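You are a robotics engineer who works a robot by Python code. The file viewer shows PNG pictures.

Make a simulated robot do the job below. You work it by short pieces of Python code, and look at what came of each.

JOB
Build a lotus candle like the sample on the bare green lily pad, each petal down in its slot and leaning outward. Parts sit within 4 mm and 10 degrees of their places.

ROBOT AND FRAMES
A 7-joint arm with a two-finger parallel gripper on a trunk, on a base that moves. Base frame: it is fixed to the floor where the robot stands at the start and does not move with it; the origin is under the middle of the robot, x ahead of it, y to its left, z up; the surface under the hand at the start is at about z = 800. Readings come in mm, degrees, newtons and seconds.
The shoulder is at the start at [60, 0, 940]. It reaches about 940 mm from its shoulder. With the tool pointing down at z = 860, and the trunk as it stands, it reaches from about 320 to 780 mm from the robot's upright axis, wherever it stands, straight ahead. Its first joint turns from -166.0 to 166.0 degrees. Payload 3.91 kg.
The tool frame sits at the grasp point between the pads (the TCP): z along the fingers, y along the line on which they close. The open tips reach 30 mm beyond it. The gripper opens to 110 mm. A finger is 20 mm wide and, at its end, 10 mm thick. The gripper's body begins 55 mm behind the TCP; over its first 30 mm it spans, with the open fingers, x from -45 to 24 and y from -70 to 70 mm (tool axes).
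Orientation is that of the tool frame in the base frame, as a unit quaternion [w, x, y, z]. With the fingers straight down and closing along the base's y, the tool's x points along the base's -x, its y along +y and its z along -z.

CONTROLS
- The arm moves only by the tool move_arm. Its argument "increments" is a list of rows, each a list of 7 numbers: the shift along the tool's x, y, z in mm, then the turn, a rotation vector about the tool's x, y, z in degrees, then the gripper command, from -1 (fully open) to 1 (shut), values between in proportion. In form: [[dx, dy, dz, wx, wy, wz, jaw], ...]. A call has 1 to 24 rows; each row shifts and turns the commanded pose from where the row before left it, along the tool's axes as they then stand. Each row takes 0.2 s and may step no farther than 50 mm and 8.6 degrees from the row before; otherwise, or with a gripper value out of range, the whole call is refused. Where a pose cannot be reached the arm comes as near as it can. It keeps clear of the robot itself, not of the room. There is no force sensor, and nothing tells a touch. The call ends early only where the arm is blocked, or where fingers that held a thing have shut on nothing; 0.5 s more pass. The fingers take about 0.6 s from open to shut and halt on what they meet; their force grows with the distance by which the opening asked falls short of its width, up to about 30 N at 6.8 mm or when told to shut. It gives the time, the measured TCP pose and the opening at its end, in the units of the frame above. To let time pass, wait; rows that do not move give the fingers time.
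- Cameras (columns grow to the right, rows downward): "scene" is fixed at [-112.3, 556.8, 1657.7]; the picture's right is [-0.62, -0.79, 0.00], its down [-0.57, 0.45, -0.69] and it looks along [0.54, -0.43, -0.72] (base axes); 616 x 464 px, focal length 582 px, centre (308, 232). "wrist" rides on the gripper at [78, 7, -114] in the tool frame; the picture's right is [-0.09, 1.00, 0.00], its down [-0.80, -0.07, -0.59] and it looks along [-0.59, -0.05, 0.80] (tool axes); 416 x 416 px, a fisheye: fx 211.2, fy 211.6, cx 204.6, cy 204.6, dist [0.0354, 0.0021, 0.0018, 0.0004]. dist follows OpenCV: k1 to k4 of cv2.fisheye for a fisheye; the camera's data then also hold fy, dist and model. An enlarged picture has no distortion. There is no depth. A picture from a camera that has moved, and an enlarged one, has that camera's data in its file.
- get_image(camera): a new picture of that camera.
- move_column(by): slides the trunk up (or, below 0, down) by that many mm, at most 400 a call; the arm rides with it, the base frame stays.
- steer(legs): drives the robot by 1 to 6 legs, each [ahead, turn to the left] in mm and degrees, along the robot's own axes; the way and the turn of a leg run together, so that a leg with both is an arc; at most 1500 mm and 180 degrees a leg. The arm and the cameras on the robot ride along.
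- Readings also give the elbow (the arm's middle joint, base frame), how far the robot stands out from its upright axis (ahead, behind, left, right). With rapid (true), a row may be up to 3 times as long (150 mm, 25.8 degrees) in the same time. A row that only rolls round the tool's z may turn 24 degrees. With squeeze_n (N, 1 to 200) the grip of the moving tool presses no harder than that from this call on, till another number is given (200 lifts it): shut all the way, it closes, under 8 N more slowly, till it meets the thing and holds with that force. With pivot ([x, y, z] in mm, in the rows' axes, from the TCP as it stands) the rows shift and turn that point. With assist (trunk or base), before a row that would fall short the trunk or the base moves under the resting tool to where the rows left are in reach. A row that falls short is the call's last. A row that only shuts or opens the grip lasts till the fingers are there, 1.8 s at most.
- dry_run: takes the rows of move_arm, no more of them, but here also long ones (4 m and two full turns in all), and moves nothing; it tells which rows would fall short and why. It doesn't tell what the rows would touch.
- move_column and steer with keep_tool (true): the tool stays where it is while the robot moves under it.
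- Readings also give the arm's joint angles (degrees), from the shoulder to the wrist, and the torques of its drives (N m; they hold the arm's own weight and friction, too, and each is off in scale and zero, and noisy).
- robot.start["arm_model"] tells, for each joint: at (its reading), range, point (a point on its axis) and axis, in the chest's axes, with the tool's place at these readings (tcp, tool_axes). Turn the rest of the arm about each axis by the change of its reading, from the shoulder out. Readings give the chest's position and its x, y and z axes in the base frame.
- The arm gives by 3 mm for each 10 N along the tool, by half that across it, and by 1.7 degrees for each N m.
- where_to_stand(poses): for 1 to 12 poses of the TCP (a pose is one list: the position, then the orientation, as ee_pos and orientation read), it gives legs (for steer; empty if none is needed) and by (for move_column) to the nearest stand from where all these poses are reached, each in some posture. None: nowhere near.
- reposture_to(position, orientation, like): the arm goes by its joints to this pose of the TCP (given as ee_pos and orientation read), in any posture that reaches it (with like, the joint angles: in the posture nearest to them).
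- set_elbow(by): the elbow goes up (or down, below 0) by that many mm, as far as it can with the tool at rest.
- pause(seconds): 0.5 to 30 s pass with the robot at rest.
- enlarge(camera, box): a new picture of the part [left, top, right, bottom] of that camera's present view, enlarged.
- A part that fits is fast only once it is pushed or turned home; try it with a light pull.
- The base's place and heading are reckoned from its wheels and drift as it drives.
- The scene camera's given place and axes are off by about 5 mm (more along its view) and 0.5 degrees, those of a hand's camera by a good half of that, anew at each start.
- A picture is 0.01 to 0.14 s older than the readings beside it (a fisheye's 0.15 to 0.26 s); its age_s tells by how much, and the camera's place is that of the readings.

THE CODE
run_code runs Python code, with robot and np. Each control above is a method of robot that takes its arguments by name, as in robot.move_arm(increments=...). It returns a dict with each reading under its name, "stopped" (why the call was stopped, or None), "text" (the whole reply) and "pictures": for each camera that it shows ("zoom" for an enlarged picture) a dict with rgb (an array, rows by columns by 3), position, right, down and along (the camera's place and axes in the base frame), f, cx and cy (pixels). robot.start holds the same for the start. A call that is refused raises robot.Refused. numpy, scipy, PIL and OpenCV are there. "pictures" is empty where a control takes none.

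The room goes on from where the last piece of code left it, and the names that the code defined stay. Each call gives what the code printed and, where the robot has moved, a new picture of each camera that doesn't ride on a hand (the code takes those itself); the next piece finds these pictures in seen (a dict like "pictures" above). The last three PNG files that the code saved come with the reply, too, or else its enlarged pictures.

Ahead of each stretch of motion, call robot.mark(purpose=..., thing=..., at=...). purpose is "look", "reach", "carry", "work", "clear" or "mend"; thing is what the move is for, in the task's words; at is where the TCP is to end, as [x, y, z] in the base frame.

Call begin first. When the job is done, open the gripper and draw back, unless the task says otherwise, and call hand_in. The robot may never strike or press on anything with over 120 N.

Request:
begin()

```text
The code runs in /workdir/runs/start0.
clock: 0.0
ee_pos: [304.5, -237.5, 1090.3]
orientation: [-0.001, 0.0, 1.0, 0.001]
finger_gap: 110.0
joint angles: [32.7, -7.3, -10.2, 107.6, -1.3, 79.6, -42.6]
joint torques: [-0.36, -7.57, 0.44, -8.36, 0.02, 0.11, -0.03]
elbow: [46.6, 1.1, 1326.5]
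trunk travel left (down, up): [-385.0, 225.0]
robot x, y, heading: [-1.9, -0.8, -0.2]
stands out: [360.0, 250.0, 258.0, 308.0]
chest position: [0.5, 0.0, 940.4]
chest axes: [[1.0, 0.0, 0.0], [0.0, 1.0, 0.0], [0.0, 0.0, 1.0]]
at 0 s; pictures: scene
```

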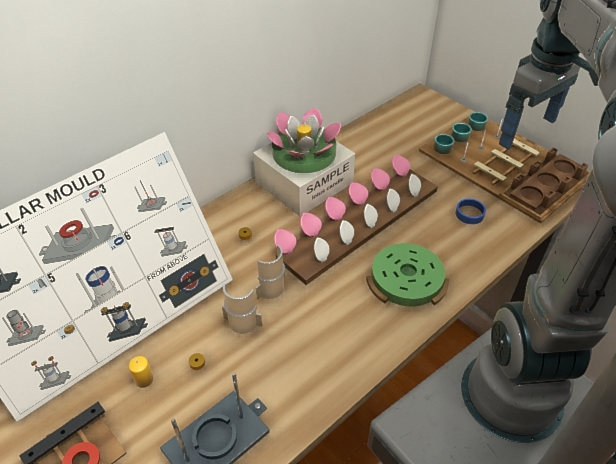

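```python
from PIL import Image
import json
print({k:v for k,v in robot.start.items() if k not in('pictures','text')})
def sv(p,n):
    Image.fromarray(p['rgb']).save(n)
z1=robot.enlarge(camera='scene',box=[250,95,360,195])['pictures']['zoom']; sv(z1,'a.png')
z2=robot.enlarge(camera='scene',box=[355,225,465,315])['pictures']['zoom']; sv(z2,'b.png')
z3=robot.enlarge(camera='scene',box=[265,140,445,290])['pictures']['zoom']; sv(z3,'c.png')
for z in (z1,z2,z3): print({k:(v if k!='rgb' else v.shape) for k,v in z.items()})
```

```text
{'stopped': None, 'clock': 0.0, 'ee_pos': [304.5, -237.5, 1090.3], 'orientation': [-0.001, 0.0, 1.0, 0.001], 'finger_gap': 110.0, 'joint angles': [32.7, -7.3, -10.2, 107.6, -1.3, 79.6, -42.6], 'joint torques': [-0.36, -7.57, 0.44, -8.36, 0.02, 0.11, -0.03], 'elbow': [46.6, 1.1, 1326.5], 'trunk travel left (down, up)': [-385.0, 225.0], 'robot x, y, heading': [-1.9, -0.8, -0.2], 'stands out': [360.0, 250.0, 258.0, 308.0], 'chest position': [0.5, 0.0, 940.4], 'chest axes': [[1.0, 0.0, 0.0], [0.0, 1.0, 0.0], [0.0, 0.0, 1.0]], 'arm_model': {'at': [32.74, -7.31, -10.15, 107.63, -1.31, 79.57, -42.57], 'range': [[-164.0, 164.0], [-84.0, 118.0], [-147.0, 147.0], [2.0, 147.0], [-164.0, 164.0], [-115.0, 115.0], [-172.0, 172.0]], 'point': [[60.0, 0.0, -159.9], [60.0, 0.0, 0.1], [47.8, 7.8, 113.1], [46.7, 0.6, 381.7], [132.3, -79.2, 398.6], [304.7, -237.6, 355.5], [304.7, -237.6, 285.5]], 'axis': [[0.0, 0.0, -1.0], [0.5408, 0.8411, 0.0], [-0.1071, 0.0688, 0.9919], [0.6794, 0.7334, 0.0225], [0.7242, -0.6654, -0.1811], [0.6765, 0.7364, 0.0], [-0.0001, 0.0001, -1.0]], 'slides': [False, False, False, False, False, False, False], 'tcp': [304.7, -237.6, 150.5], 'tool_axes': [[-1.0, 0.0001, 0.0001], [0.0001, 1.0, 0.0001], [-0.0001, 0.0001, -1.0]]}}
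{'position': array([-112.3,  556.8, 1657.7]), 'right': array([-0.6174, -0.7866,  0.    ]), 'down': array([-0.5673,  0.4453, -0.6928]), 'along': array([ 0.5449, -0.4277, -0.7212]), 'f': 2698.5, 'cx': 321.9, 'cy': 635.7, 'age_s': 0.032, 'rgb': (464, 616, 3)}
{'position': array([-112.3,  556.8, 1657.7]), 'right': array([-0.6174, -0.7866,  0.    ]), 'down': array([-0.5673,  0.4453, -0.6928]), 'along': array([ 0.5449, -0.4277, -0.7212]), 'f': 2998.3, 'cx': -217.9, 'cy': 36.1, 'age_s': 0.032, 'rgb': (464, 616, 3)}
{'position': array([-112.3,  556.8, 1657.7]), 'right': array([-0.6174, -0.7866,  0.    ]), 'down': array([-0.5673,  0.4453, -0.6928]), 'along': array([ 0.5449, -0.4277, -0.7212]), 'f': 1799.0, 'cx': 162.6, 'cy': 284.6, 'age_s': 0.032, 'rgb': (464, 616, 3)}
at 0 s; pictures: a.png, b.png, c.png
```

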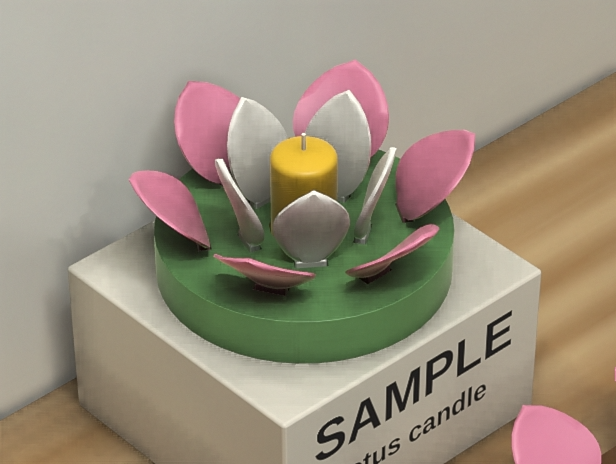

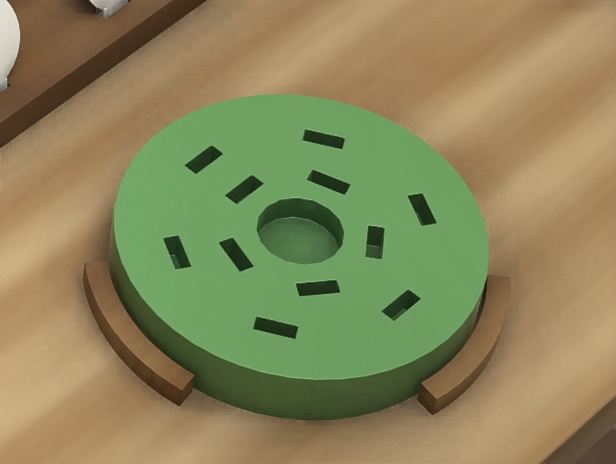

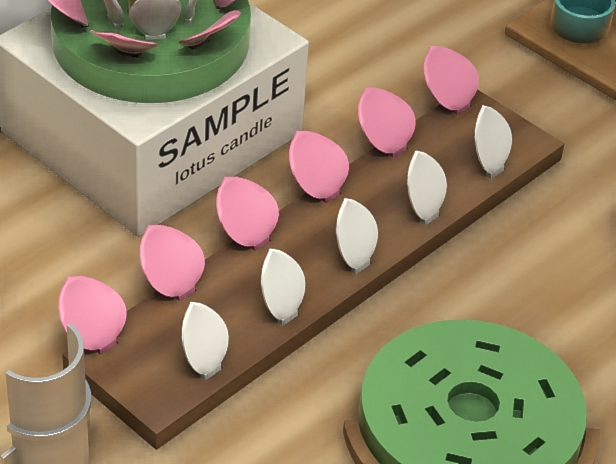

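```python
def Z(box,n=None,cam='scene'):
    z=robot.enlarge(camera=cam,box=box)['pictures']['zoom']
    if n: sv(z,n)
    return z
za=Z([270,215,350,275],'a.png')
zb=Z([365,150,445,210],'b.png')
zc=Z([100,340,220,410],'c.png')
```

```text
at 0 s; pictures: a.png, b.png, c.png
```

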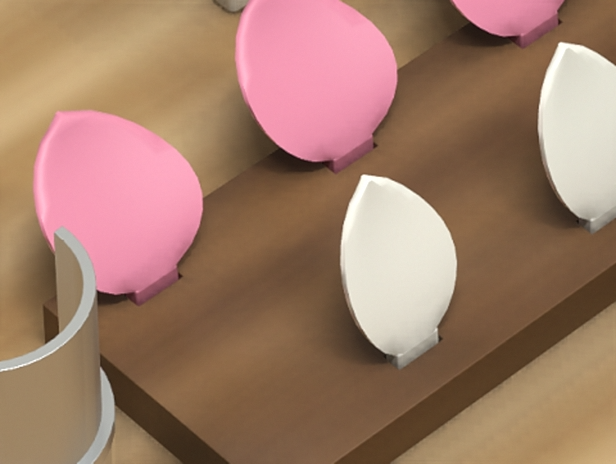

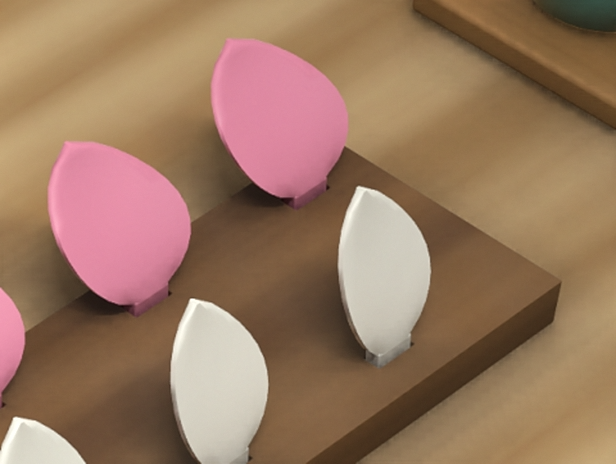

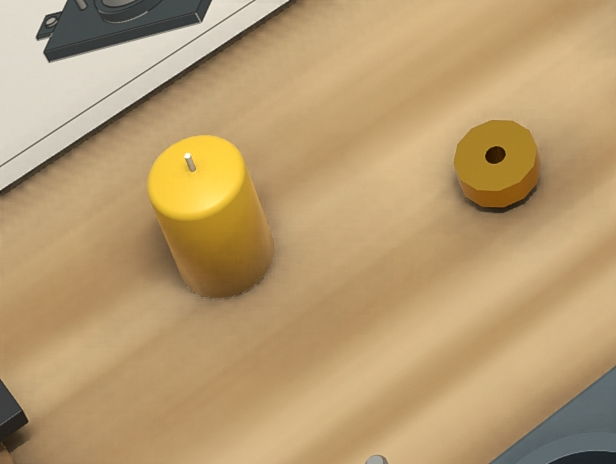

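```python
zd=Z([262,120,322,165],'a.png')
ze=Z([295,115,355,160],'b.png')
w=robot.get_image(camera='wrist')['pictures']['wrist']; sv(w,'c.png')
print({k:(v if k!='rgb' else v.shape) for k,v in w.items()})
```

```text
{'position': array([ 227.1, -230.2, 1203. ]), 'right': array([8.96e-02, 9.96e-01, 8.00e-04]), 'down': array([ 0.8007, -0.0726,  0.5946]), 'along': array([ 0.5922, -0.0527, -0.8041]), 'f': 211.2, 'cx': 204.6, 'cy': 204.6, 'fy': 211.6, 'dist': array([0.0354, 0.0021, 0.0018, 0.0004]), 'model': 'fisheye', 'age_s': 0.181, 'rgb': (416, 416, 3)}
at 0 s; pictures: a.png, b.png, c.png
```

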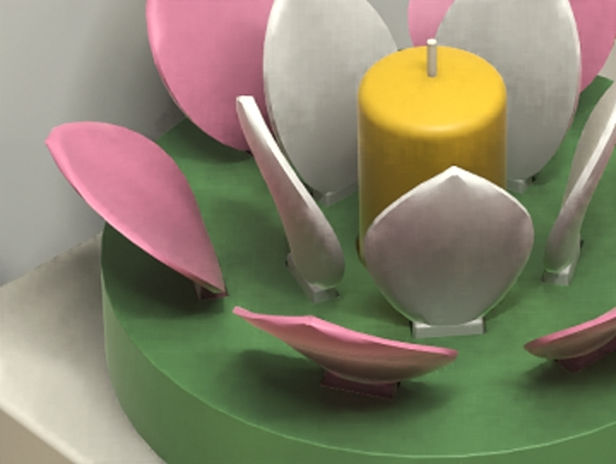

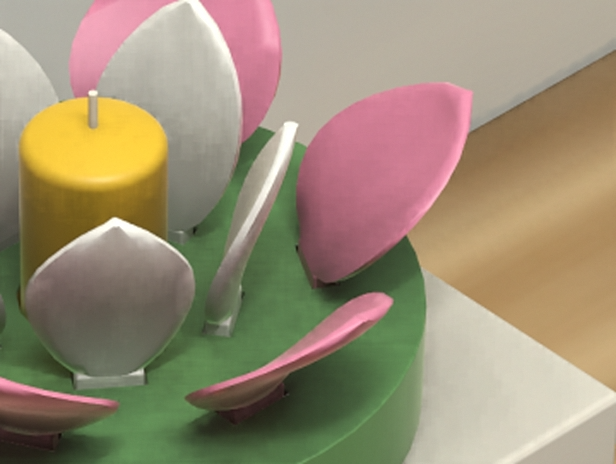

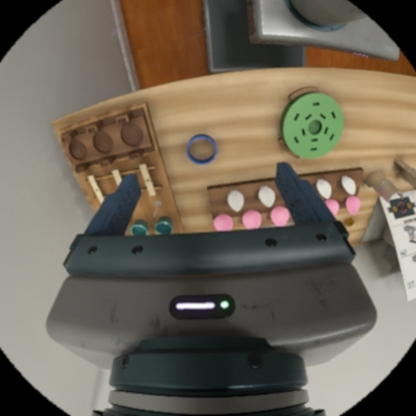

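```python
wa=Z([272,82,356,166],'a.png','wrist')
wb=Z([200,165,300,245],'b.png','wrist')
wc=Z([300,160,380,240],'c.png','wrist')
for z in (wa,wb,wc): print({k:(v if k!='rgb' else v.shape) for k,v in z.items()})
```

```text
{'position': array([ 227.1, -230.2, 1203. ]), 'right': array([8.96e-02, 9.96e-01, 8.00e-04]), 'down': array([ 0.8007, -0.0726,  0.5946]), 'along': array([ 0.5922, -0.0527, -0.8041]), 'f': 653.9, 'cx': -217.6, 'cy': 525.8, 'age_s': 0.181, 'rgb': (416, 416, 3)}
{'position': array([ 227.1, -230.2, 1203. ]), 'right': array([8.96e-02, 9.96e-01, 8.00e-04]), 'down': array([ 0.8007, -0.0726,  0.5946]), 'along': array([ 0.5922, -0.0527, -0.8041]), 'f': 817.7, 'cx': 17.8, 'cy': 206.1, 'age_s': 0.181, 'rgb': (416, 416, 3)}
{'position': array([ 227.1, -230.2, 1203. ]), 'right': array([8.96e-02, 9.96e-01, 8.00e-04]), 'down': array([ 0.8007, -0.0726,  0.5946]), 'along': array([ 0.5922, -0.0527, -0.8041]), 'f': 706.1, 'cx': -340.1, 'cy': 228.0, 'age_s': 0.181, 'rgb': (416, 416, 3)}
at 0 s; pictures: a.png, b.png, c.png
```

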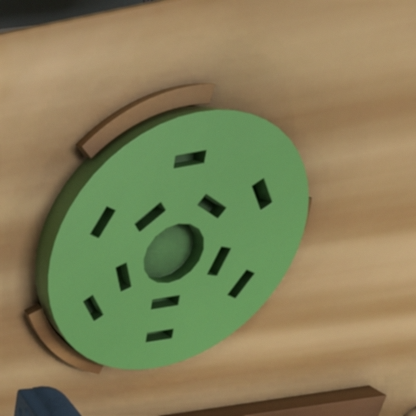

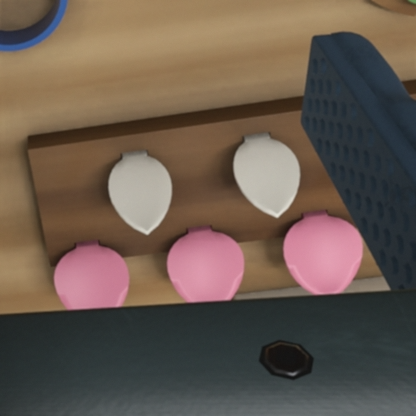

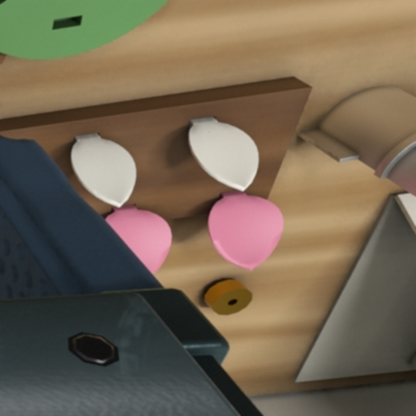

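```python
import cv2
from scipy.spatial.transform import Rotation as Rot
from scipy.optimize import least_squares
from scipy import ndimage as ndi
np.set_printoptions(precision=2,suppress=True,linewidth=150)
def ray(p,u,v):
    d=p['right']*(u-p['cx'])/p['f']+p['down']*(v-p['cy'])/p['f']+p['along']
    return np.array(p['position'],float),d/np.linalg.norm(d)
def onz(p,u,v,z):
    o,d=ray(p,u,v); return o+d*(z-o[2])/d[2]
def proj(p,X):
    X=np.atleast_2d(X)-p['position']
    zc=X@p['along']
    return np.stack([p['cx']+p['f']*(X@p['right'])/zc,p['cy']+p['f']*(X@p['down'])/zc],1)
def tri(obs):
    A=np.zeros((3,3));b=np.zeros(3);R=[]
    for p,u,v in obs:
        o,d=ray(p,u,v);M=np.eye(3)-np.outer(d,d);A+=M;b+=M@o;R.append((o,M))
    X=np.linalg.solve(A,b)
    return X,[float(np.linalg.norm(M@(X-o))) for o,M in R]
def padblobs(p,thr=None):
    im=p['rgb'].astype(float)
    g=(im[...,1]>im[...,0]*1.15)&(im[...,1]>im[...,2]*1.15)
    G=im[...,1]
    top=np.median(G[g])
    m=g&(G>top*0.8)
    l,n=ndi.label(m); s=ndi.sum(m,l,range(1,n+1)); m=l==(np.argmax(s)+1)
    f=ndi.binary_fill_holes(m); h=f&~m
    l,n=ndi.label(h); out=[]
    for i in range(1,n+1):
        yy,xx=np.nonzero(l==i)
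        if len(yy)>25: out.append((xx.mean(),yy.mean(),len(yy)))
    return out,f,l
bs,fs,ls=padblobs(z2); bw,fw,lw=padblobs(wa)
for b in bs: print('s',np.round(b,1),onz(z2,b[0],b[1],825))
for b in bw: print('w',np.round(b,1),onz(wa,b[0],b[1],825))
```

```text
s [323.3 138.8 487. ] [350.53 -62.95 825.  ]
s [203.3 159.1 492. ] [370.77 -20.76 825.  ]
s [328.2 181.7 507. ] [334.34 -49.21 825.  ]
s [243.9 189.  506. ] [350.95 -22.32 825.  ]
s [421.5 209.  510. ] [303.97 -66.53 825.  ]
s [ 300.   230.5 4474. ] [324.07 -24.35 825.  ]
s [374.6 241.9 540. ] [303.61 -41.74 825.  ]
s [176.6 252.  541. ] [344.31  17.78 825.  ]
s [235.8 254.2 543. ] [330.38   1.73 825.  ]
s [317.5 287.6 555. ] [301.26 -10.37 825.  ]
s [400.6 304.6 564. ] [277.58 -28.03 825.  ]
s [275.3 327.3 581. ] [297.72  14.13 825.  ]
w [189.7 158.7 406. ] [293.06 -28.   825.  ]
w [261.5 193.6 383. ] [312.93  13.89 825.  ]
w [211.4 205.6 365. ] [316.51 -10.51 825.  ]
w [149.8 216.5 353. ] [318.99 -41.6  825.  ]
w [102.3 221.7 341. ] [319.37 -66.32 825.  ]
w [ 173.6  252.9 2651. ] [339.07 -24.11 825.  ]
w [218.6 260.6 320. ] [345.49   1.79 825.  ]
w [122.9 276.5 306. ] [349.49 -49.09 825.  ]
w [240.6 283.4 296. ] [359.34  17.9  825.  ]
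w [ 92.8 307.5 282. ] [365.7  -62.63 825.  ]
w [165.  301.8 286. ] [366.04 -21.97 825.  ]
w [159.2 335.  254. ] [385.8  -20.39 825.  ]
at 0 s; pictures: none, as the robot has not moved
```

```python
zs1=Z([380,245,440,290],'a.png')
zs2=Z([262,100,350,166],'b.png')
zs3=Z([305,190,365,250],'c.png')
# pad rim
cs,_=cv2.findContours(fs.astype(np.uint8),cv2.RETR_EXTERNAL,cv2.CHAIN_APPROX_NONE)
P=np.array([onz(z2,u,v,825) for u,v in cs[0][:,0]])
r=least_squares(lambda c:np.hypot(P[:,0]-c[0],P[:,1]-c[1])-c[2],[324,-24,65],loss='soft_l1');print('rim',r.x)
for i in range(1,ls.max()+1):
    yy,xx=np.nonzero(ls==i)
    if len(yy)<25: continue
    Q=np.array([onz(z2,u,v,825)[:2] for u,v in zip(xx,yy)])
    c=Q.mean(0);ev,V=np.linalg.eigh(np.cov(Q.T))
    d=c-r.x[:2]
    print(c,'r',np.hypot(*d).round(2),'az',np.degrees(np.arctan2(d[1],d[0])).round(1),'size',np.sqrt(12*ev))
print('candle bottom near',onz(zc,228,297,800),'top centre',onz(zc,197,175,850))
```

```text
rim [324.05 -24.24  67.16]
[350.53 -62.95] r 46.91 az -55.6 size [ 5.97 15.2 ]
[370.77 -20.77] r 46.86 az 4.2 size [ 5.95 15.06]
[334.35 -49.21] r 27.01 az -67.6 size [ 5.99 15.15]
[350.96 -22.33] r 26.98 az 4.1 size [ 5.97 15.1 ]
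[303.98 -66.53] r 46.82 az -115.4 size [ 5.96 15.02]
[324.1  -24.38] r 0.15 az -69.0 size [26.96 27.19]
[303.62 -41.75] r 26.91 az -139.4 size [ 6.02 15.12]
[344.32  17.78] r 46.65 az 64.2 size [ 6.02 15.02]
[330.39   1.72] r 26.72 az 76.3 size [ 6.04 15.11]
[301.26 -10.37] r 26.67 az 148.7 size [ 5.99 15.04]
[277.58 -28.04] r 46.62 az -175.3 size [ 5.99 15.07]
[297.73  14.13] r 46.52 az 124.5 size [ 6.01 15.17]
candle bottom near [423.82 474.25 800.  ] top centre [436.05 467.33 850.  ]
at 0 s; pictures: a.png, b.png, c.png
```

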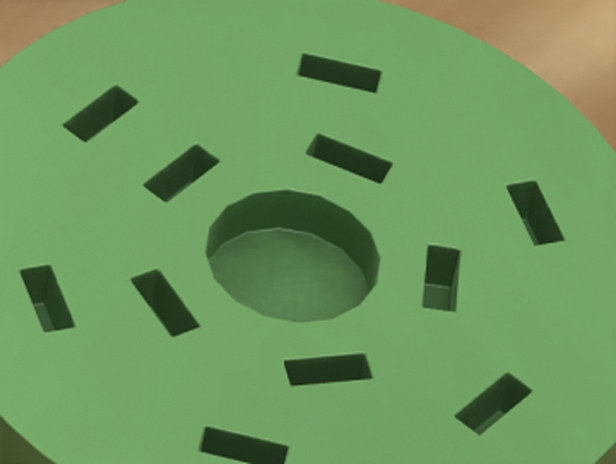

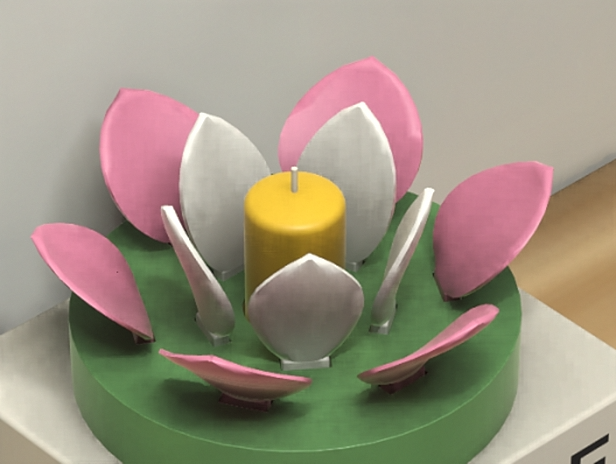

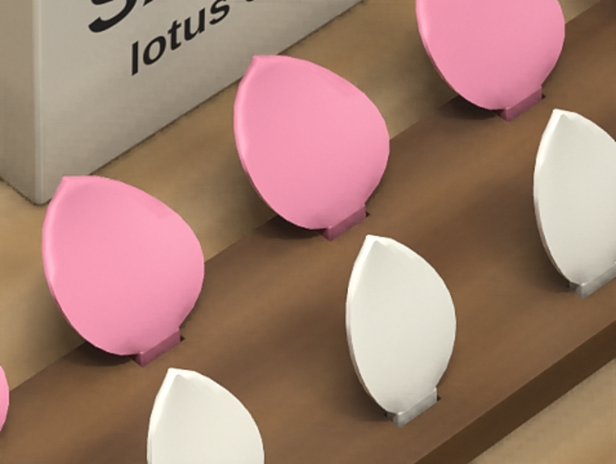

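```python
rimpx=[(69,310),(521,298),(300,451),(100,380),(180,432),(450,410),(505,355),(415,193),(103,240)]
def f(z):
    P=np.array([onz(zs2,u,v,z) for u,v in rimpx])
    r=least_squares(lambda c:np.hypot(P[:,0]-c[0],P[:,1]-c[1])-c[2],[P[:,0].mean(),P[:,1].mean(),65]);return r.x,r.fun
for z in (860,880,900): print(z,*f(z))
z0=885;c=f(z0)[0]
wt=[(204,114),(361,102),(429,188),(310,254),(167,206)]
pt=[(122,89),(373,57),(550,165),(495,308),(211,356),(33,235)]
for T,n in((wt,5),(pt,6)):
    def res(x):
        a=np.radians(x[2]-np.arange(n)*360/n)
        X=np.stack([c[0]+x[0]*np.cos(a),c[1]+x[0]*np.sin(a),np.full(n,z0+x[1])],1)
        return (proj(zs2,X)-np.array(T)).ravel()
    r=least_squares(res,[50,45,0]);print(r.x,r.fun)
r=least_squares(lambda h:(proj(zs2,[c[0],c[1],z0+h[0]])-[295,195]).ravel(),[40]);print('candle top',r.x,r.fun)
print('cand dia',np.linalg.norm(onz(zs2,245,210,z0+35)-onz(zs2,346,210,z0+35)))
print('white tab',np.linalg.norm(onz(zd,412,325,z0+3)-onz(zd,484,322,z0+3)))
# rack corners
for uv in [(158,432),(563,145),(482,91),(62,357)]: print('rack',onz(z3,*uv,815))
print(onz(z3,158,449,800),onz(z3,562,160,800))
print(tri([(z3,563,145),(wb,27,147)]),tri([(z3,158,432),(wc,311,87)]))
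print('cand', np.linalg.norm(onz(zc,149,190,845)-onz(zc,246,165,845)))
Z([400,90,616,250],'a.png');Z([0,300,300,464],'b.png');Z([0,120,240,400],'c.png')
```

```text
860 [710.65 -78.09  71.6 ] [ 0.14  0.67  0.53 -0.39  0.43 -0.42 -0.87  0.25 -0.34]
880 [690.02 -62.17  69.81] [ 0.13  0.65  0.51 -0.38  0.42 -0.41 -0.85  0.25 -0.33]
900 [669.39 -46.25  68.01] [ 0.13  0.63  0.5  -0.37  0.41 -0.4  -0.83  0.24 -0.32]
[41.05 50.07  4.44] [-0.85 -1.03 -0.51  0.42 -0.19  0.03 -0.71  0.57  0.67  0.  ]
[79.96 40.55  5.38] [ -4.11  -2.47  -5.51  -4.87  -0.09  -3.7  -12.85   8.99   2.95   1.05  -0.28   0.45]
candle top [41.64] [-0.97  0.01]
cand dia 30.527486538054475
white tab 14.875751434772024
rack [429.3  135.21 815.  ]
rack [ 457.77 -247.88  815.  ]
rack [ 534.52 -245.02  815.  ]
rack [513.86 145.29 815.  ]
[428.48 135.89 800.  ] [ 457.35 -249.89  800.  ]
(array([ 462.35, -246.74,  819.22]), [6.1699779849961, 6.169977984996156]) (array([435.5 , 134.86, 816.96]), [6.281001268630892, 6.281001268630952])
cand 29.605464985228934
at 0 s; pictures: a.png, b.png, c.png
```

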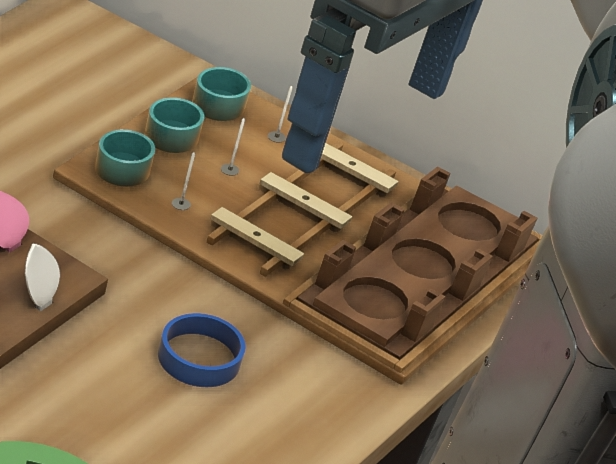

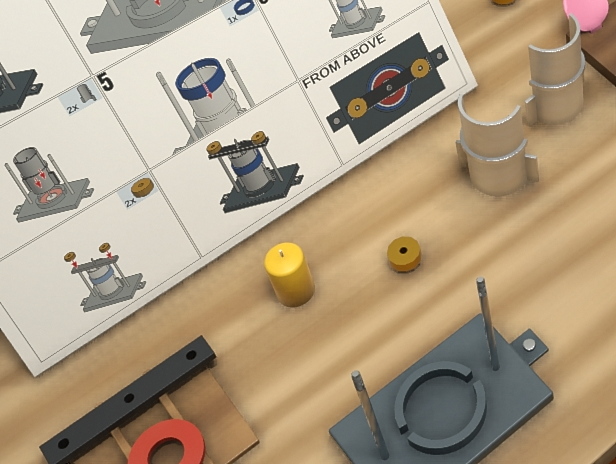

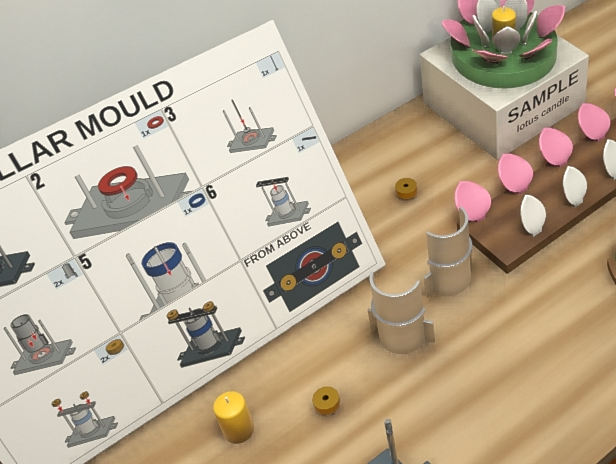

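```python
zg=Z([470,0,616,160],'a.png')
zg2=Z([485,70,585,150],'b.png')
wg=Z([260,150,360,250],'c.png','wrist')
```

```text
at 0 s; pictures: a.png, b.png, c.png
```

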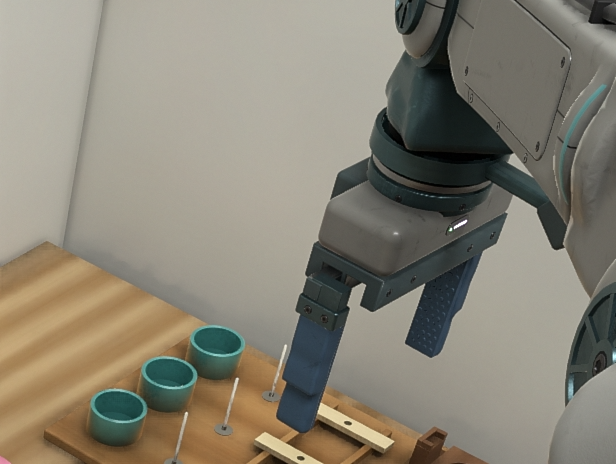

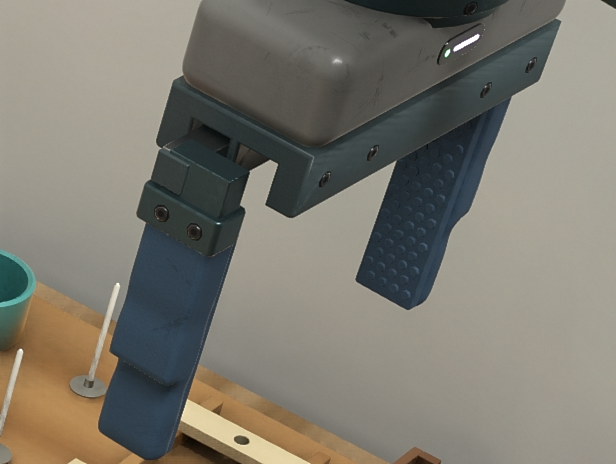

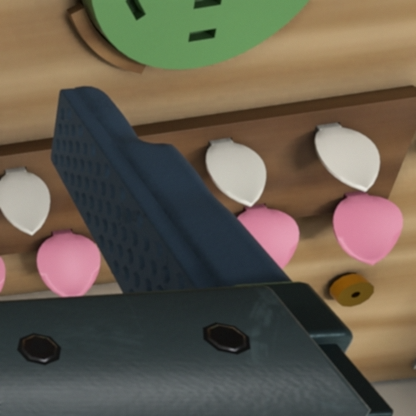

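```python
def Rq(q): return Rot.from_quat([q[1],q[2],q[3],q[0]]).as_matrix()
def qR(R):
    q=Rot.from_matrix(R).as_quat(); return [float(q[3]),float(q[0]),float(q[1]),float(q[2])]
p0=np.array(robot.start['ee_pos']);R0=Rq(robot.start['orientation'])
import itertools
def boxedges(lo,hi):
    C=np.array(list(itertools.product(*zip(lo,hi))),float);E=[]
    for i in range(8):
        for j in range(i+1,8):
            if (C[i]!=C[j]).sum()==1:E.append((C[i],C[j]))
    return E
def draw(p,segs,name,col=(255,0,0),s=2,pts=None):
    im=cv2.resize(p['rgb'],None,fx=s,fy=s,interpolation=cv2.INTER_CUBIC)
    for a,b in segs:
        uv=(proj(p,np.array([a,b]))+0.5)*s-0.5
        cv2.line(im,tuple(np.round(uv[0]*16).astype(int)),tuple(np.round(uv[1]*16).astype(int)),col,1,cv2.LINE_AA,4)
    if pts is not None:
        for uv in (proj(p,pts)+0.5)*s-0.5: cv2.circle(im,tuple(np.round(uv*16).astype(int)),16,(0,0,255),-1,cv2.LINE_AA,4)
    if name: Image.fromarray(im).save(name)
    return im
E=boxedges([-10,55,0],[10,65,30])+boxedges([-10,-65,0],[10,-55,30])+boxedges([-24,-70,-85],[24,70,-55])
S=[(p0+R0@a,p0+R0@b) for a,b in E]
draw(zg,S,'a.png');draw(wg,S,'b.png')
wg2=Z([60,160,160,260],None,'wrist');draw(wg2,S,'c.png')
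r=robot.get_image(camera='wrist');print(r.keys());print(r['text'])
print(R0.T@(w['position']-p0),R0.T@w['right'],R0.T@w['down'],R0.T@w['along'])
```

```text
dict_keys(['stopped', 'text', 'taken', 'pictures'])
taken
[  77.63    7.53 -112.53] [-0.09  1.    0.  ] [-0.8  -0.07 -0.6 ] [-0.59 -0.05  0.8 ]
at 0 s; pictures: a.png, b.png, c.png
```

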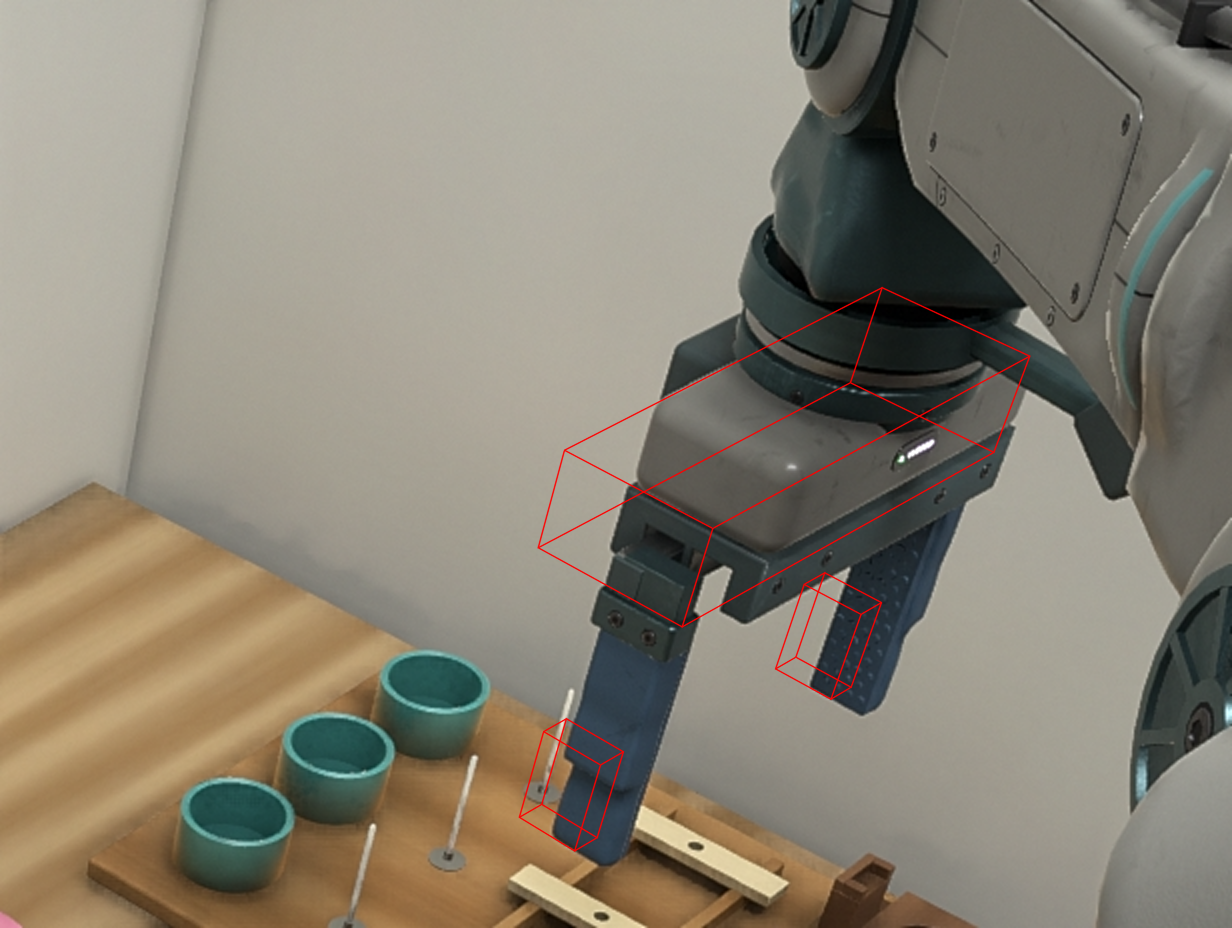

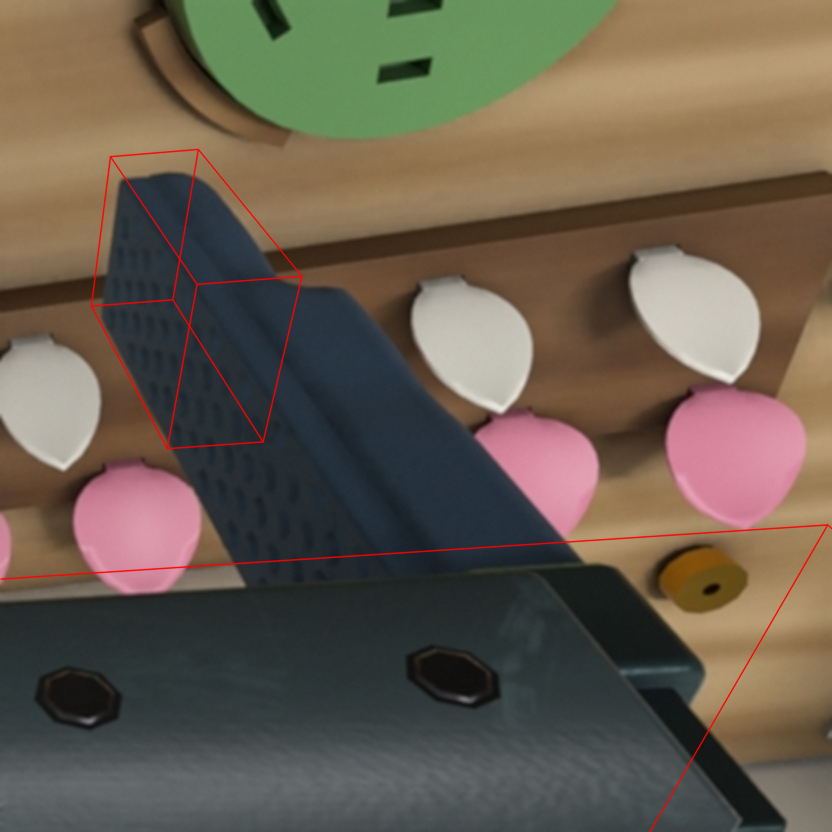

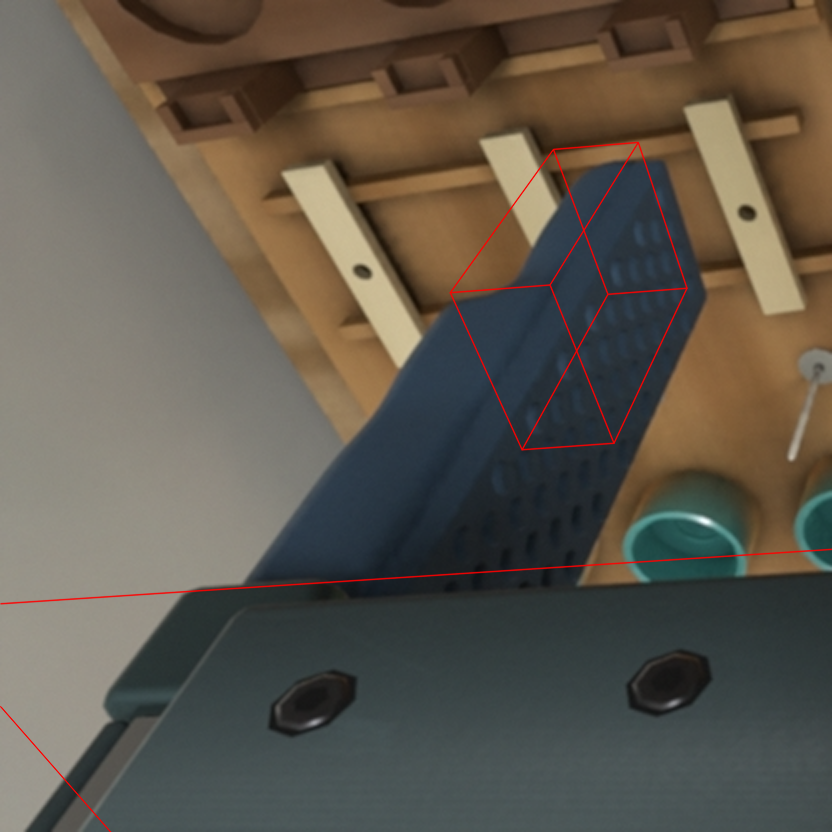

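```python
def Rz(a): return Rot.from_euler('z',a,degrees=True).as_matrix()
def Ry(a): return Rot.from_euler('y',a,degrees=True).as_matrix()
def Rx(a): return Rot.from_euler('x',a,degrees=True).as_matrix()
RD=np.diag([-1.,1,-1])
C=np.array([336,-24,825.])
def pose(p,R): return [float(x) for x in p]+qR(R)
pk=[pose(C+Rz(a)@[60,0,45],Rz(a)@RD) for a in 4.4+60*np.arange(6)]
wh=[pose(C+Rz(a)@[44,0,60],Rz(a)@Ry(15)@Rz(-90 if 0<a<180 else 90)@RD) for a in 4.4+72*np.arange(5)]
cd=[pose([448,467,855],RD)]
print(robot.where_to_stand(poses=pk+wh+cd)['text'])
for n,uv,z in [('table edge',(450,340),800),('table edge',(300,450),800),('board',(15,420),800),('board',(232,282),800),('half1',(243,325),800),('half1 top',(241,297),880),('half2',(272,292),800),('half2 top',(270,258),880),('post',(240,418),810),('post top',(235,376),905),('post',(187,462),810),('post top',(174,420),905),('box',(303,213),800),('box top',(303,185),880),('box top',(355,153),880),('box top',(254,153),880)]:
    print(n,onz(robot.start['pictures']['scene'],*uv,z)+[11,0,0])
```

```text
legs: [[0.0, -63.4], [-167.7, 0.0], [0.0, 63.4]]
by: 0.0
table edge [190.18  14.78 800.  ]
table edge [196.66 338.22 800.  ]
board [509.03 658.91 800.  ]
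board [532.35 241.92 800.  ]
half1 [438.06 279.91 800.  ]
half1 top [436.84 277.01 880.  ]
half2 [466.33 196.4  800.  ]
half2 top [477.58 188.3  880.  ]
post [290.43 382.97 810.  ]
post top [305.04 372.39 905.  ]
post [281.17 481.88 810.  ]
post top [299.9  475.15 905.  ]
box [597.    22.11 800.  ]
box top [595.54  22.61 880.  ]
box top [ 608.15 -127.46  880.  ]
box top [741.12  41.94 880.  ]
at 0 s; pictures: scene
```

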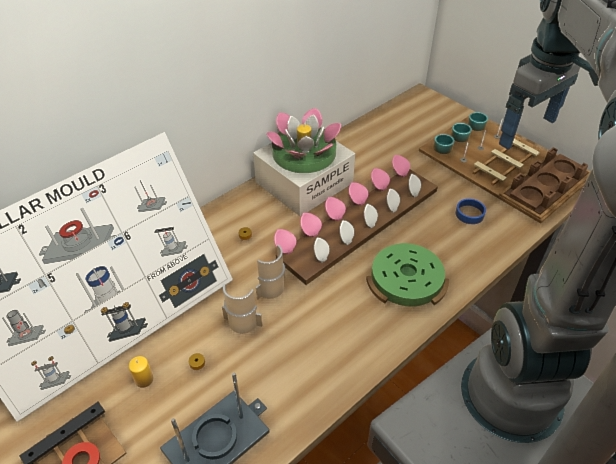

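```python
am=robot.start['arm_model'];A_at=np.array(am['at']);A_p=np.array(am['point']);A_ax=np.array(am['axis']);A_rg=np.array(am['range'])
def fk(q,chest):
    R=np.eye(3);t=np.zeros(3);pts=[]
    for i in range(7):
        pts.append(R@A_p[i]+t+chest)
        Ri=Rot.from_rotvec(A_ax[i]*np.radians(q[i]-A_at[i])).as_matrix()
        t=t+R@(A_p[i]-Ri@A_p[i]);R=R@Ri
    return R@np.array(am['tcp'])+t+chest,R@np.array(am['tool_axes']).T,np.array(pts)
def ik(p,R,chest,q0):
    def res(q):
        pp,RR,_=fk(q,chest)
        return np.r_[pp-p,np.degrees(Rot.from_matrix(RR@R.T).as_rotvec())*5,q[2]*0.01]
    r=least_squares(res,q0);return r.x,np.abs(r.fun[:6]).max()
def rowto(p,R,pa,Ra,j): return [float(x) for x in np.r_[Ra.T@(np.array(p)-pa),np.degrees(Rot.from_matrix(Ra.T@R).as_rotvec()),j]]
for P in pk+wh+cd:
    p=np.array(P[:3]);R=Rq(P[3:])
    print(p,robot.dry_run(increments=[rowto(p,R,p0,R0,-1)])['text'].replace('\n',' | ')[:330])
    for ch in ([0,0,940],[0,0,810],[-75,150,940]):
        print('    ',ch,*ik(p,R,np.array(ch),np.array([0,0,0,110,0,70,0.])))
```

```text
[395.82 -19.4  870.  ] every row is in reach
     [0, 0, 940] [  3.3    6.07  -0.   132.83  -0.01  41.09  -7.7 ] 1.5389213077317423e-13
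     [0, 0, 810] [  3.3   -5.04   0.   120.59  -0.    64.44  -7.7 ] 3.979039320256561e-13
     [-75, 150, 940] [ 22.4   19.48  -0.   113.45  -0.    47.06 -26.8 ] 2.2737367544323206e-13
[361.93  30.11 870.  ] every row is in reach
     [0, 0, 940] [ -5.7    1.74   0.   138.23  -0.01  40.02 -58.7 ] 3.481659405224491e-13
     [0, 0, 810] [ -5.7  -10.05  -0.   125.42  -0.    64.62 -58.7 ] 8.185452315956354e-12
     [-75, 150, 940] [ 17.64  13.49   0.   122.56  -0.    43.94 -82.04] 1.2079226507921703e-13
[302.1   25.51 870.  ] would fall short: row 1 (row 1: joint 4 at its end (1 is at the shoulder); short by 8.0 mm and 3.0 degrees; the last pose is in reach with the trunk moved by -50.0 mm; with assist the robot looks for a place from which the rows are in reach)
     [0, 0, 940] [  -6.02   -6.82   -0.    147.5    -0.01   39.32 -118.38] 3.602451670303708e-12
     [0, 0, 810] [  -6.02  -19.69    0.    133.3    -0.     66.38 -118.38] 2.2737367544323206e-13
     [-75, 150, 940] [  21.43    6.63    0.    132.1    -0.01   41.26 -145.83] 6.483702463810914e-11
[276.18 -28.6  870.  ] would fall short: row 1 (row 1: joint 4 at its end (1 is at the shoulder); short by 43.0 mm and 25.0 degrees; the last pose is in reach with the trunk moved by -50.0 mm; with assist the robot looks for a place from which the rows are in reach)
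     [0, 0, 940] [  7.53 -10.85  -0.   151.19  -0.01  39.65 168.07] 1.5916157281026244e-12
     [0, 0, 810] [  7.53 -24.03  -0.   136.27  -0.    67.75 168.07] 6.938696107799014e-10
     [-75, 150, 940] [ 31.52   6.75   0.   131.95  -0.01  41.3  144.08] 1.7053025658242404e-13
[310.07 -78.11 870.  ] every row is in reach
     [0, 0, 940] [ 17.34  -4.05  -0.   144.71  -0.01  39.33  98.27] 1.5234036254696548e-11
     [0, 0, 810] [ 17.34 -16.62   0.   130.98  -0.    65.63  98.26] 2.2737367544323206e-13
     [-75, 150, 940] [ 35.05  13.69   0.   122.27  -0.    44.04  80.55] 8.29345481179189e-11
[369.9  -73.51 870.  ] every row is in reach
     [0, 0, 940] [ 13.33   3.75   0.   135.78  -0.01  40.46  42.27] 3.126388037344441e-13
     [0, 0, 810] [ 13.33  -7.73   0.   123.25  -0.    64.47  42.27] 3.3716673897288274e-10
     [-75, 150, 940] [ 30.14  19.57  -0.   113.31  -0.    47.12  25.46] 1.0118128557223827e-11
[379.87 -20.62 885.  ] every row is in reach
     [0, 0, 940] [  2.53   9.86  -0.   126.01  -2.09  59.03  84.37] 2.433608869978343e-12
     [0, 0, 810] [  2.53  -0.01   0.   113.87  -1.82  81.03  83.58] 1.880451350189105e-11
     [-75, 150, 940] [ 20.4   22.93  -0.   106.34  -6.91  64.55  68.93] 1.8118839761882555e-13
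[346.35  18.77 885.  ] every row is in reach
     [0, 0, 940] [-13.25   1.22  -0.   137.07 -17.56  49.96  39.16] 3.6334599819569587e-12
     [0, 0, 810] [-13.26  -9.91  -0.   123.91 -13.95  73.36  31.73] 1.1368683772161603e-13
     [-75, 150, 940] [ 12.02  11.01   0.   124.42 -20.75  46.9   16.14] 1.6342482922482304e-13
[298.52  -0.94 885.  ] would fall short: row 1 (row 1: joint 4 at its end (1 is at the shoulder); short by 68.0 mm and 13.0 degrees; the last pose is in reach with the trunk moved by -100.0 mm; with assist the robot looks for a place from which the rows are in reach)
     [0, 0, 940] [ -7.91 -16.11  -0.   153.62 -18.06  32.09 -36.02] 8.483181128587974e-13
     [0, 0, 810] [ -7.92 -28.47  -0.   137.62 -11.01  59.63 -45.84] 4.585530678976258e-13
     [-75, 150, 940] [ 24.65  -0.4   -0.   138.94  -4.02  26.62 -79.69] 1.2358597869938933e-09
[302.49 -52.52 885.  ] would fall short: row 1 (row 1: joint 4 at its end (1 is at the shoulder); short by 25.0 mm and 4.0 degrees; the last pose is in reach with the trunk moved by -50.0 mm; with assist the robot looks for a place from which the rows are in reach)
     [0, 0, 940] [ 23.26 -11.79   0.   150.2   22.66  36.99   8.69] 1.3642420526593924e-11
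     [0, 0, 810] [ 23.25 -24.09  -0.   134.95  15.06  63.16  20.22] 1.2528057782588609e-13
     [-75, 150, 940] [ 40.52   8.77  -0.   127.5   21.82  43.42  -6.82] 1.7053025658242404e-13
[352.77 -64.68 885.  ] every row is in reach
     [0, 0, 940] [ 19.96   4.69  -0.   132.83  13.76  53.5  -51.64] 6.160142598212186e-13
     [0, 0, 810] [ 19.96  -5.95   0.   120.13  11.35  76.31 -46.07] 2.2737367544323206e-13
     [-75, 150, 940] [ 34.2   21.85   0.   108.09   9.2   62.97 -61.72] 1.1368683772161603e-13
[448. 467. 855.] every row is in reach
     [0, 0, 940] [-50.29  42.09   0.    76.94  -0.    60.97  50.28] 2.2737367544323206e-13
     [0, 0, 810] [-50.29  36.55  -0.    64.98  -0.    78.47  50.28] 2.2737367544323206e-13
     [-75, 150, 940] [-34.41  35.51  -0.    89.07  -0.    55.42  34.4 ] 2.8421709430404007e-13
at 0 s; pictures: scene
```

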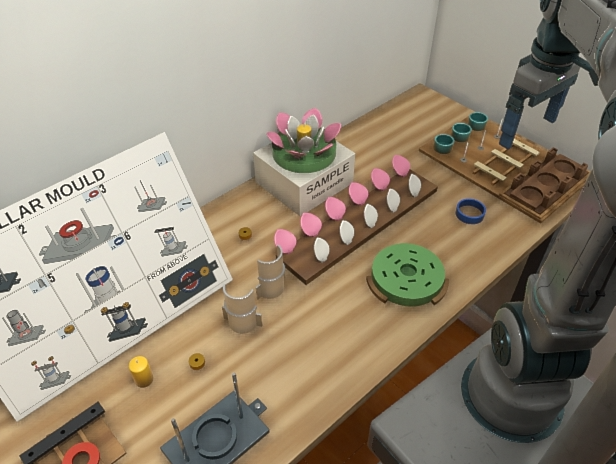

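```python
from scipy.spatial.transform import Slerp
ST={'p':np.array([304.7,-237.6,1090.5]),'R':RD.copy(),'j':-1.0,'r':robot.start}
def jaw(g): return float(np.clip(1-2*g/110,-1,1))
def rv(R): return np.degrees(Rot.from_matrix(R).as_rotvec())
def report(r):
    ST['r']=r
    print('t',r['clock'],'pos',r['ee_pos'],'err',np.array(r['ee_pos'])-ST['p'],'rot err',rv(Rq(r['orientation'])@ST['R'].T),'gap',r['finger_gap'],'stop',r['stopped'])
    print('   q',r['joint angles'],'tau',r['joint torques'],'chest',r['chest position'])
def send(poses,**kw):
    r=None
    for k in range(0,len(poses),24):
        rows=[];p,R=ST['p'],ST['R']
        for pp,RR,j in poses[k:k+24]:
            rows.append(rowto(pp,RR,p,R,j));p,R=np.array(pp,float),RR
        r=robot.move_arm(increments=rows,**kw)
        ST['p'],ST['R'],ST['j']=p,R,j
        if r['stopped']: print(r['text']);break
    report(r);return r
def path(pts,R=None,g=None,v=45,w=8.2,rspan=(0,1),gspan=(0,1),blend=40,acc=18):
    # flowing path through corner points, rounded; turn and fingers change on the way
    P=[ST['p']]+[np.array(x,float) for x in pts];R=ST['R'] if R is None else R
    D=[P[0]]
    for i in range(1,len(P)-1):
        a=P[i-1]-P[i];b=P[i+1]-P[i];la,lb=np.linalg.norm(a),np.linalg.norm(b)
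        A=P[i]+a/la*min(blend,la*0.5);B=P[i]+b/lb*min(blend,lb*0.5)
        D+= [(1-t)**2*A+2*t*(1-t)*P[i]+t*t*B for t in np.linspace(0,1,20)]
    D=np.array(D+[P[-1]]);s=np.r_[0,np.cumsum(np.linalg.norm(np.diff(D,axis=0),axis=1))];L=max(s[-1],1e-6)
    Rf=R if callable(R) else (lambda t,sl=Slerp([0,1],Rot.from_matrix([ST['R'],R])):sl(t).as_matrix())
    j0=ST['j'];j1=j0 if g is None else jaw(g)
    def at(u):
        return (np.array([np.interp(u*L,s,D[:,k]) for k in range(3)]),Rf(float(np.clip((u-rspan[0])/(rspan[1]-rspan[0]),0,1))),j0+(j1-j0)*float(np.clip((u-gspan[0])/(gspan[1]-gspan[0]),0,1)))
    U=np.linspace(0,1,401);Q=[at(u) for u in U]
    c=np.r_[0,np.cumsum([max(np.linalg.norm(Q[i+1][0]-Q[i][0])/v,np.linalg.norm(rv(Q[i][1].T@Q[i+1][1]))/w,1e-9) for i in range(400)])]
    T=c[-1];a=min(1,acc/v)
    n=1
    while True:
        sp=np.minimum(1,a*np.minimum(np.arange(n)+0.7,np.arange(n)[::-1]+0.6))
        if sp.sum()>=T:break
        n+=1
    return [at(float(np.interp(x,c,U))) for x in np.cumsum(sp)/sp.sum()*T]
def go(pts,R=None,g=None,sq=None,**kw):
    return send(path(pts,R,g,**kw),**({} if sq is None else {'squeeze_n':sq}))
def W(n=None):
    p=robot.get_image(camera='wrist')['pictures']['wrist']
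    if n: Image.fromarray(p['rgb']).resize((832,832),Image.BICUBIC).save(n)
    return p
def fproj(p,X):
    X=np.atleast_2d(X)-p['position'];x=X@p['right'];y=X@p['down'];z=X@p['along']
    r=np.hypot(x,y);th=np.arctan2(r,z);k=p['dist']
    td=th*(1+k[0]*th**2+k[1]*th**4+k[2]*th**6+k[3]*th**8)
    return np.stack([p['cx']+p['f']*td*x/r,p['cy']+p['fy']*td*y/r],1)
def ZW(X,size=70,n=None):
    p=W();u,v=fproj(p,np.array(X,float))[0]
    l=int(np.clip(round(u-size/2),0,416-size));t=int(np.clip(round(v-size/2),0,416-size))
    z=Z([l,t,l+size,t+size],None,'wrist')
    z['cmd']=(ST['p'].copy(),ST['R'].copy());z['ee']=(np.array(ST['r']['ee_pos']),Rq(ST['r']['orientation']))
    if n: Image.fromarray(z['rgb']).resize((832,832),Image.BICUBIC).save(n)
    return z
def ZS(X,size=80,n=None):
    u,v=proj(robot.start['pictures']['scene'],np.array(X,float)-[11,0,0])[0];h=int(size*0.75)
    l=int(np.clip(round(u-size/2),0,616-size));t=int(np.clip(round(v-h/2),0,464-h))
    return Z([l,t,l+size,t+h],n)
padviews=[ZW(C,76)]
fing0=[ZW(p0+R0@[0,55,20],70),ZW(p0+R0@[0,-55,20],70)]
robot.mark(purpose='reach',thing='yellow candle',at=[448,467,855])
r=robot.move_column(by=-130);ST['p']=ST['p']+[0,0,-130];report(r)
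padviews.append(ZW(C,90))
r=go([[440,-130,950]])
w=W('a.png');padviews.append(ZW(C,130,'b.png'))
print(Rq(r['orientation']).T@(w['position']-r['ee_pos']),ST['R'].T@(w['position']-ST['p']))
```

```text
t 2.2 pos [304.3, -236.7, 961.6] err [-0.4  0.9  1.1] rot err [0.11 0.11 0.  ] gap 110.0 stop None
   q [32.8, -7.3, -10.1, 107.5, -1.3, 79.8, -42.6] tau [-0.15, -7.17, 0.64, -8.06, 0.04, 0.06, -0.08] chest [-1.2, -0.1, 810.3]
t 4.0 pos [440.5, -131.1, 948.8] err [ 0.5 -1.1 -1.2] rot err [0.11 0.11 0.  ] gap 110.0 stop None
   q [21.5, 2.1, 2.6, 99.4, -0.1, 78.5, -18.9] tau [0.28, -11.72, 0.1, -7.83, 0.1, 0.03, -0.08] chest [-1.2, -0.1, 810.3]
[  76.33    7.33 -114.53] [  75.6    6.  -113.5]
at 4 s; pictures: scene, a.png, b.png
```

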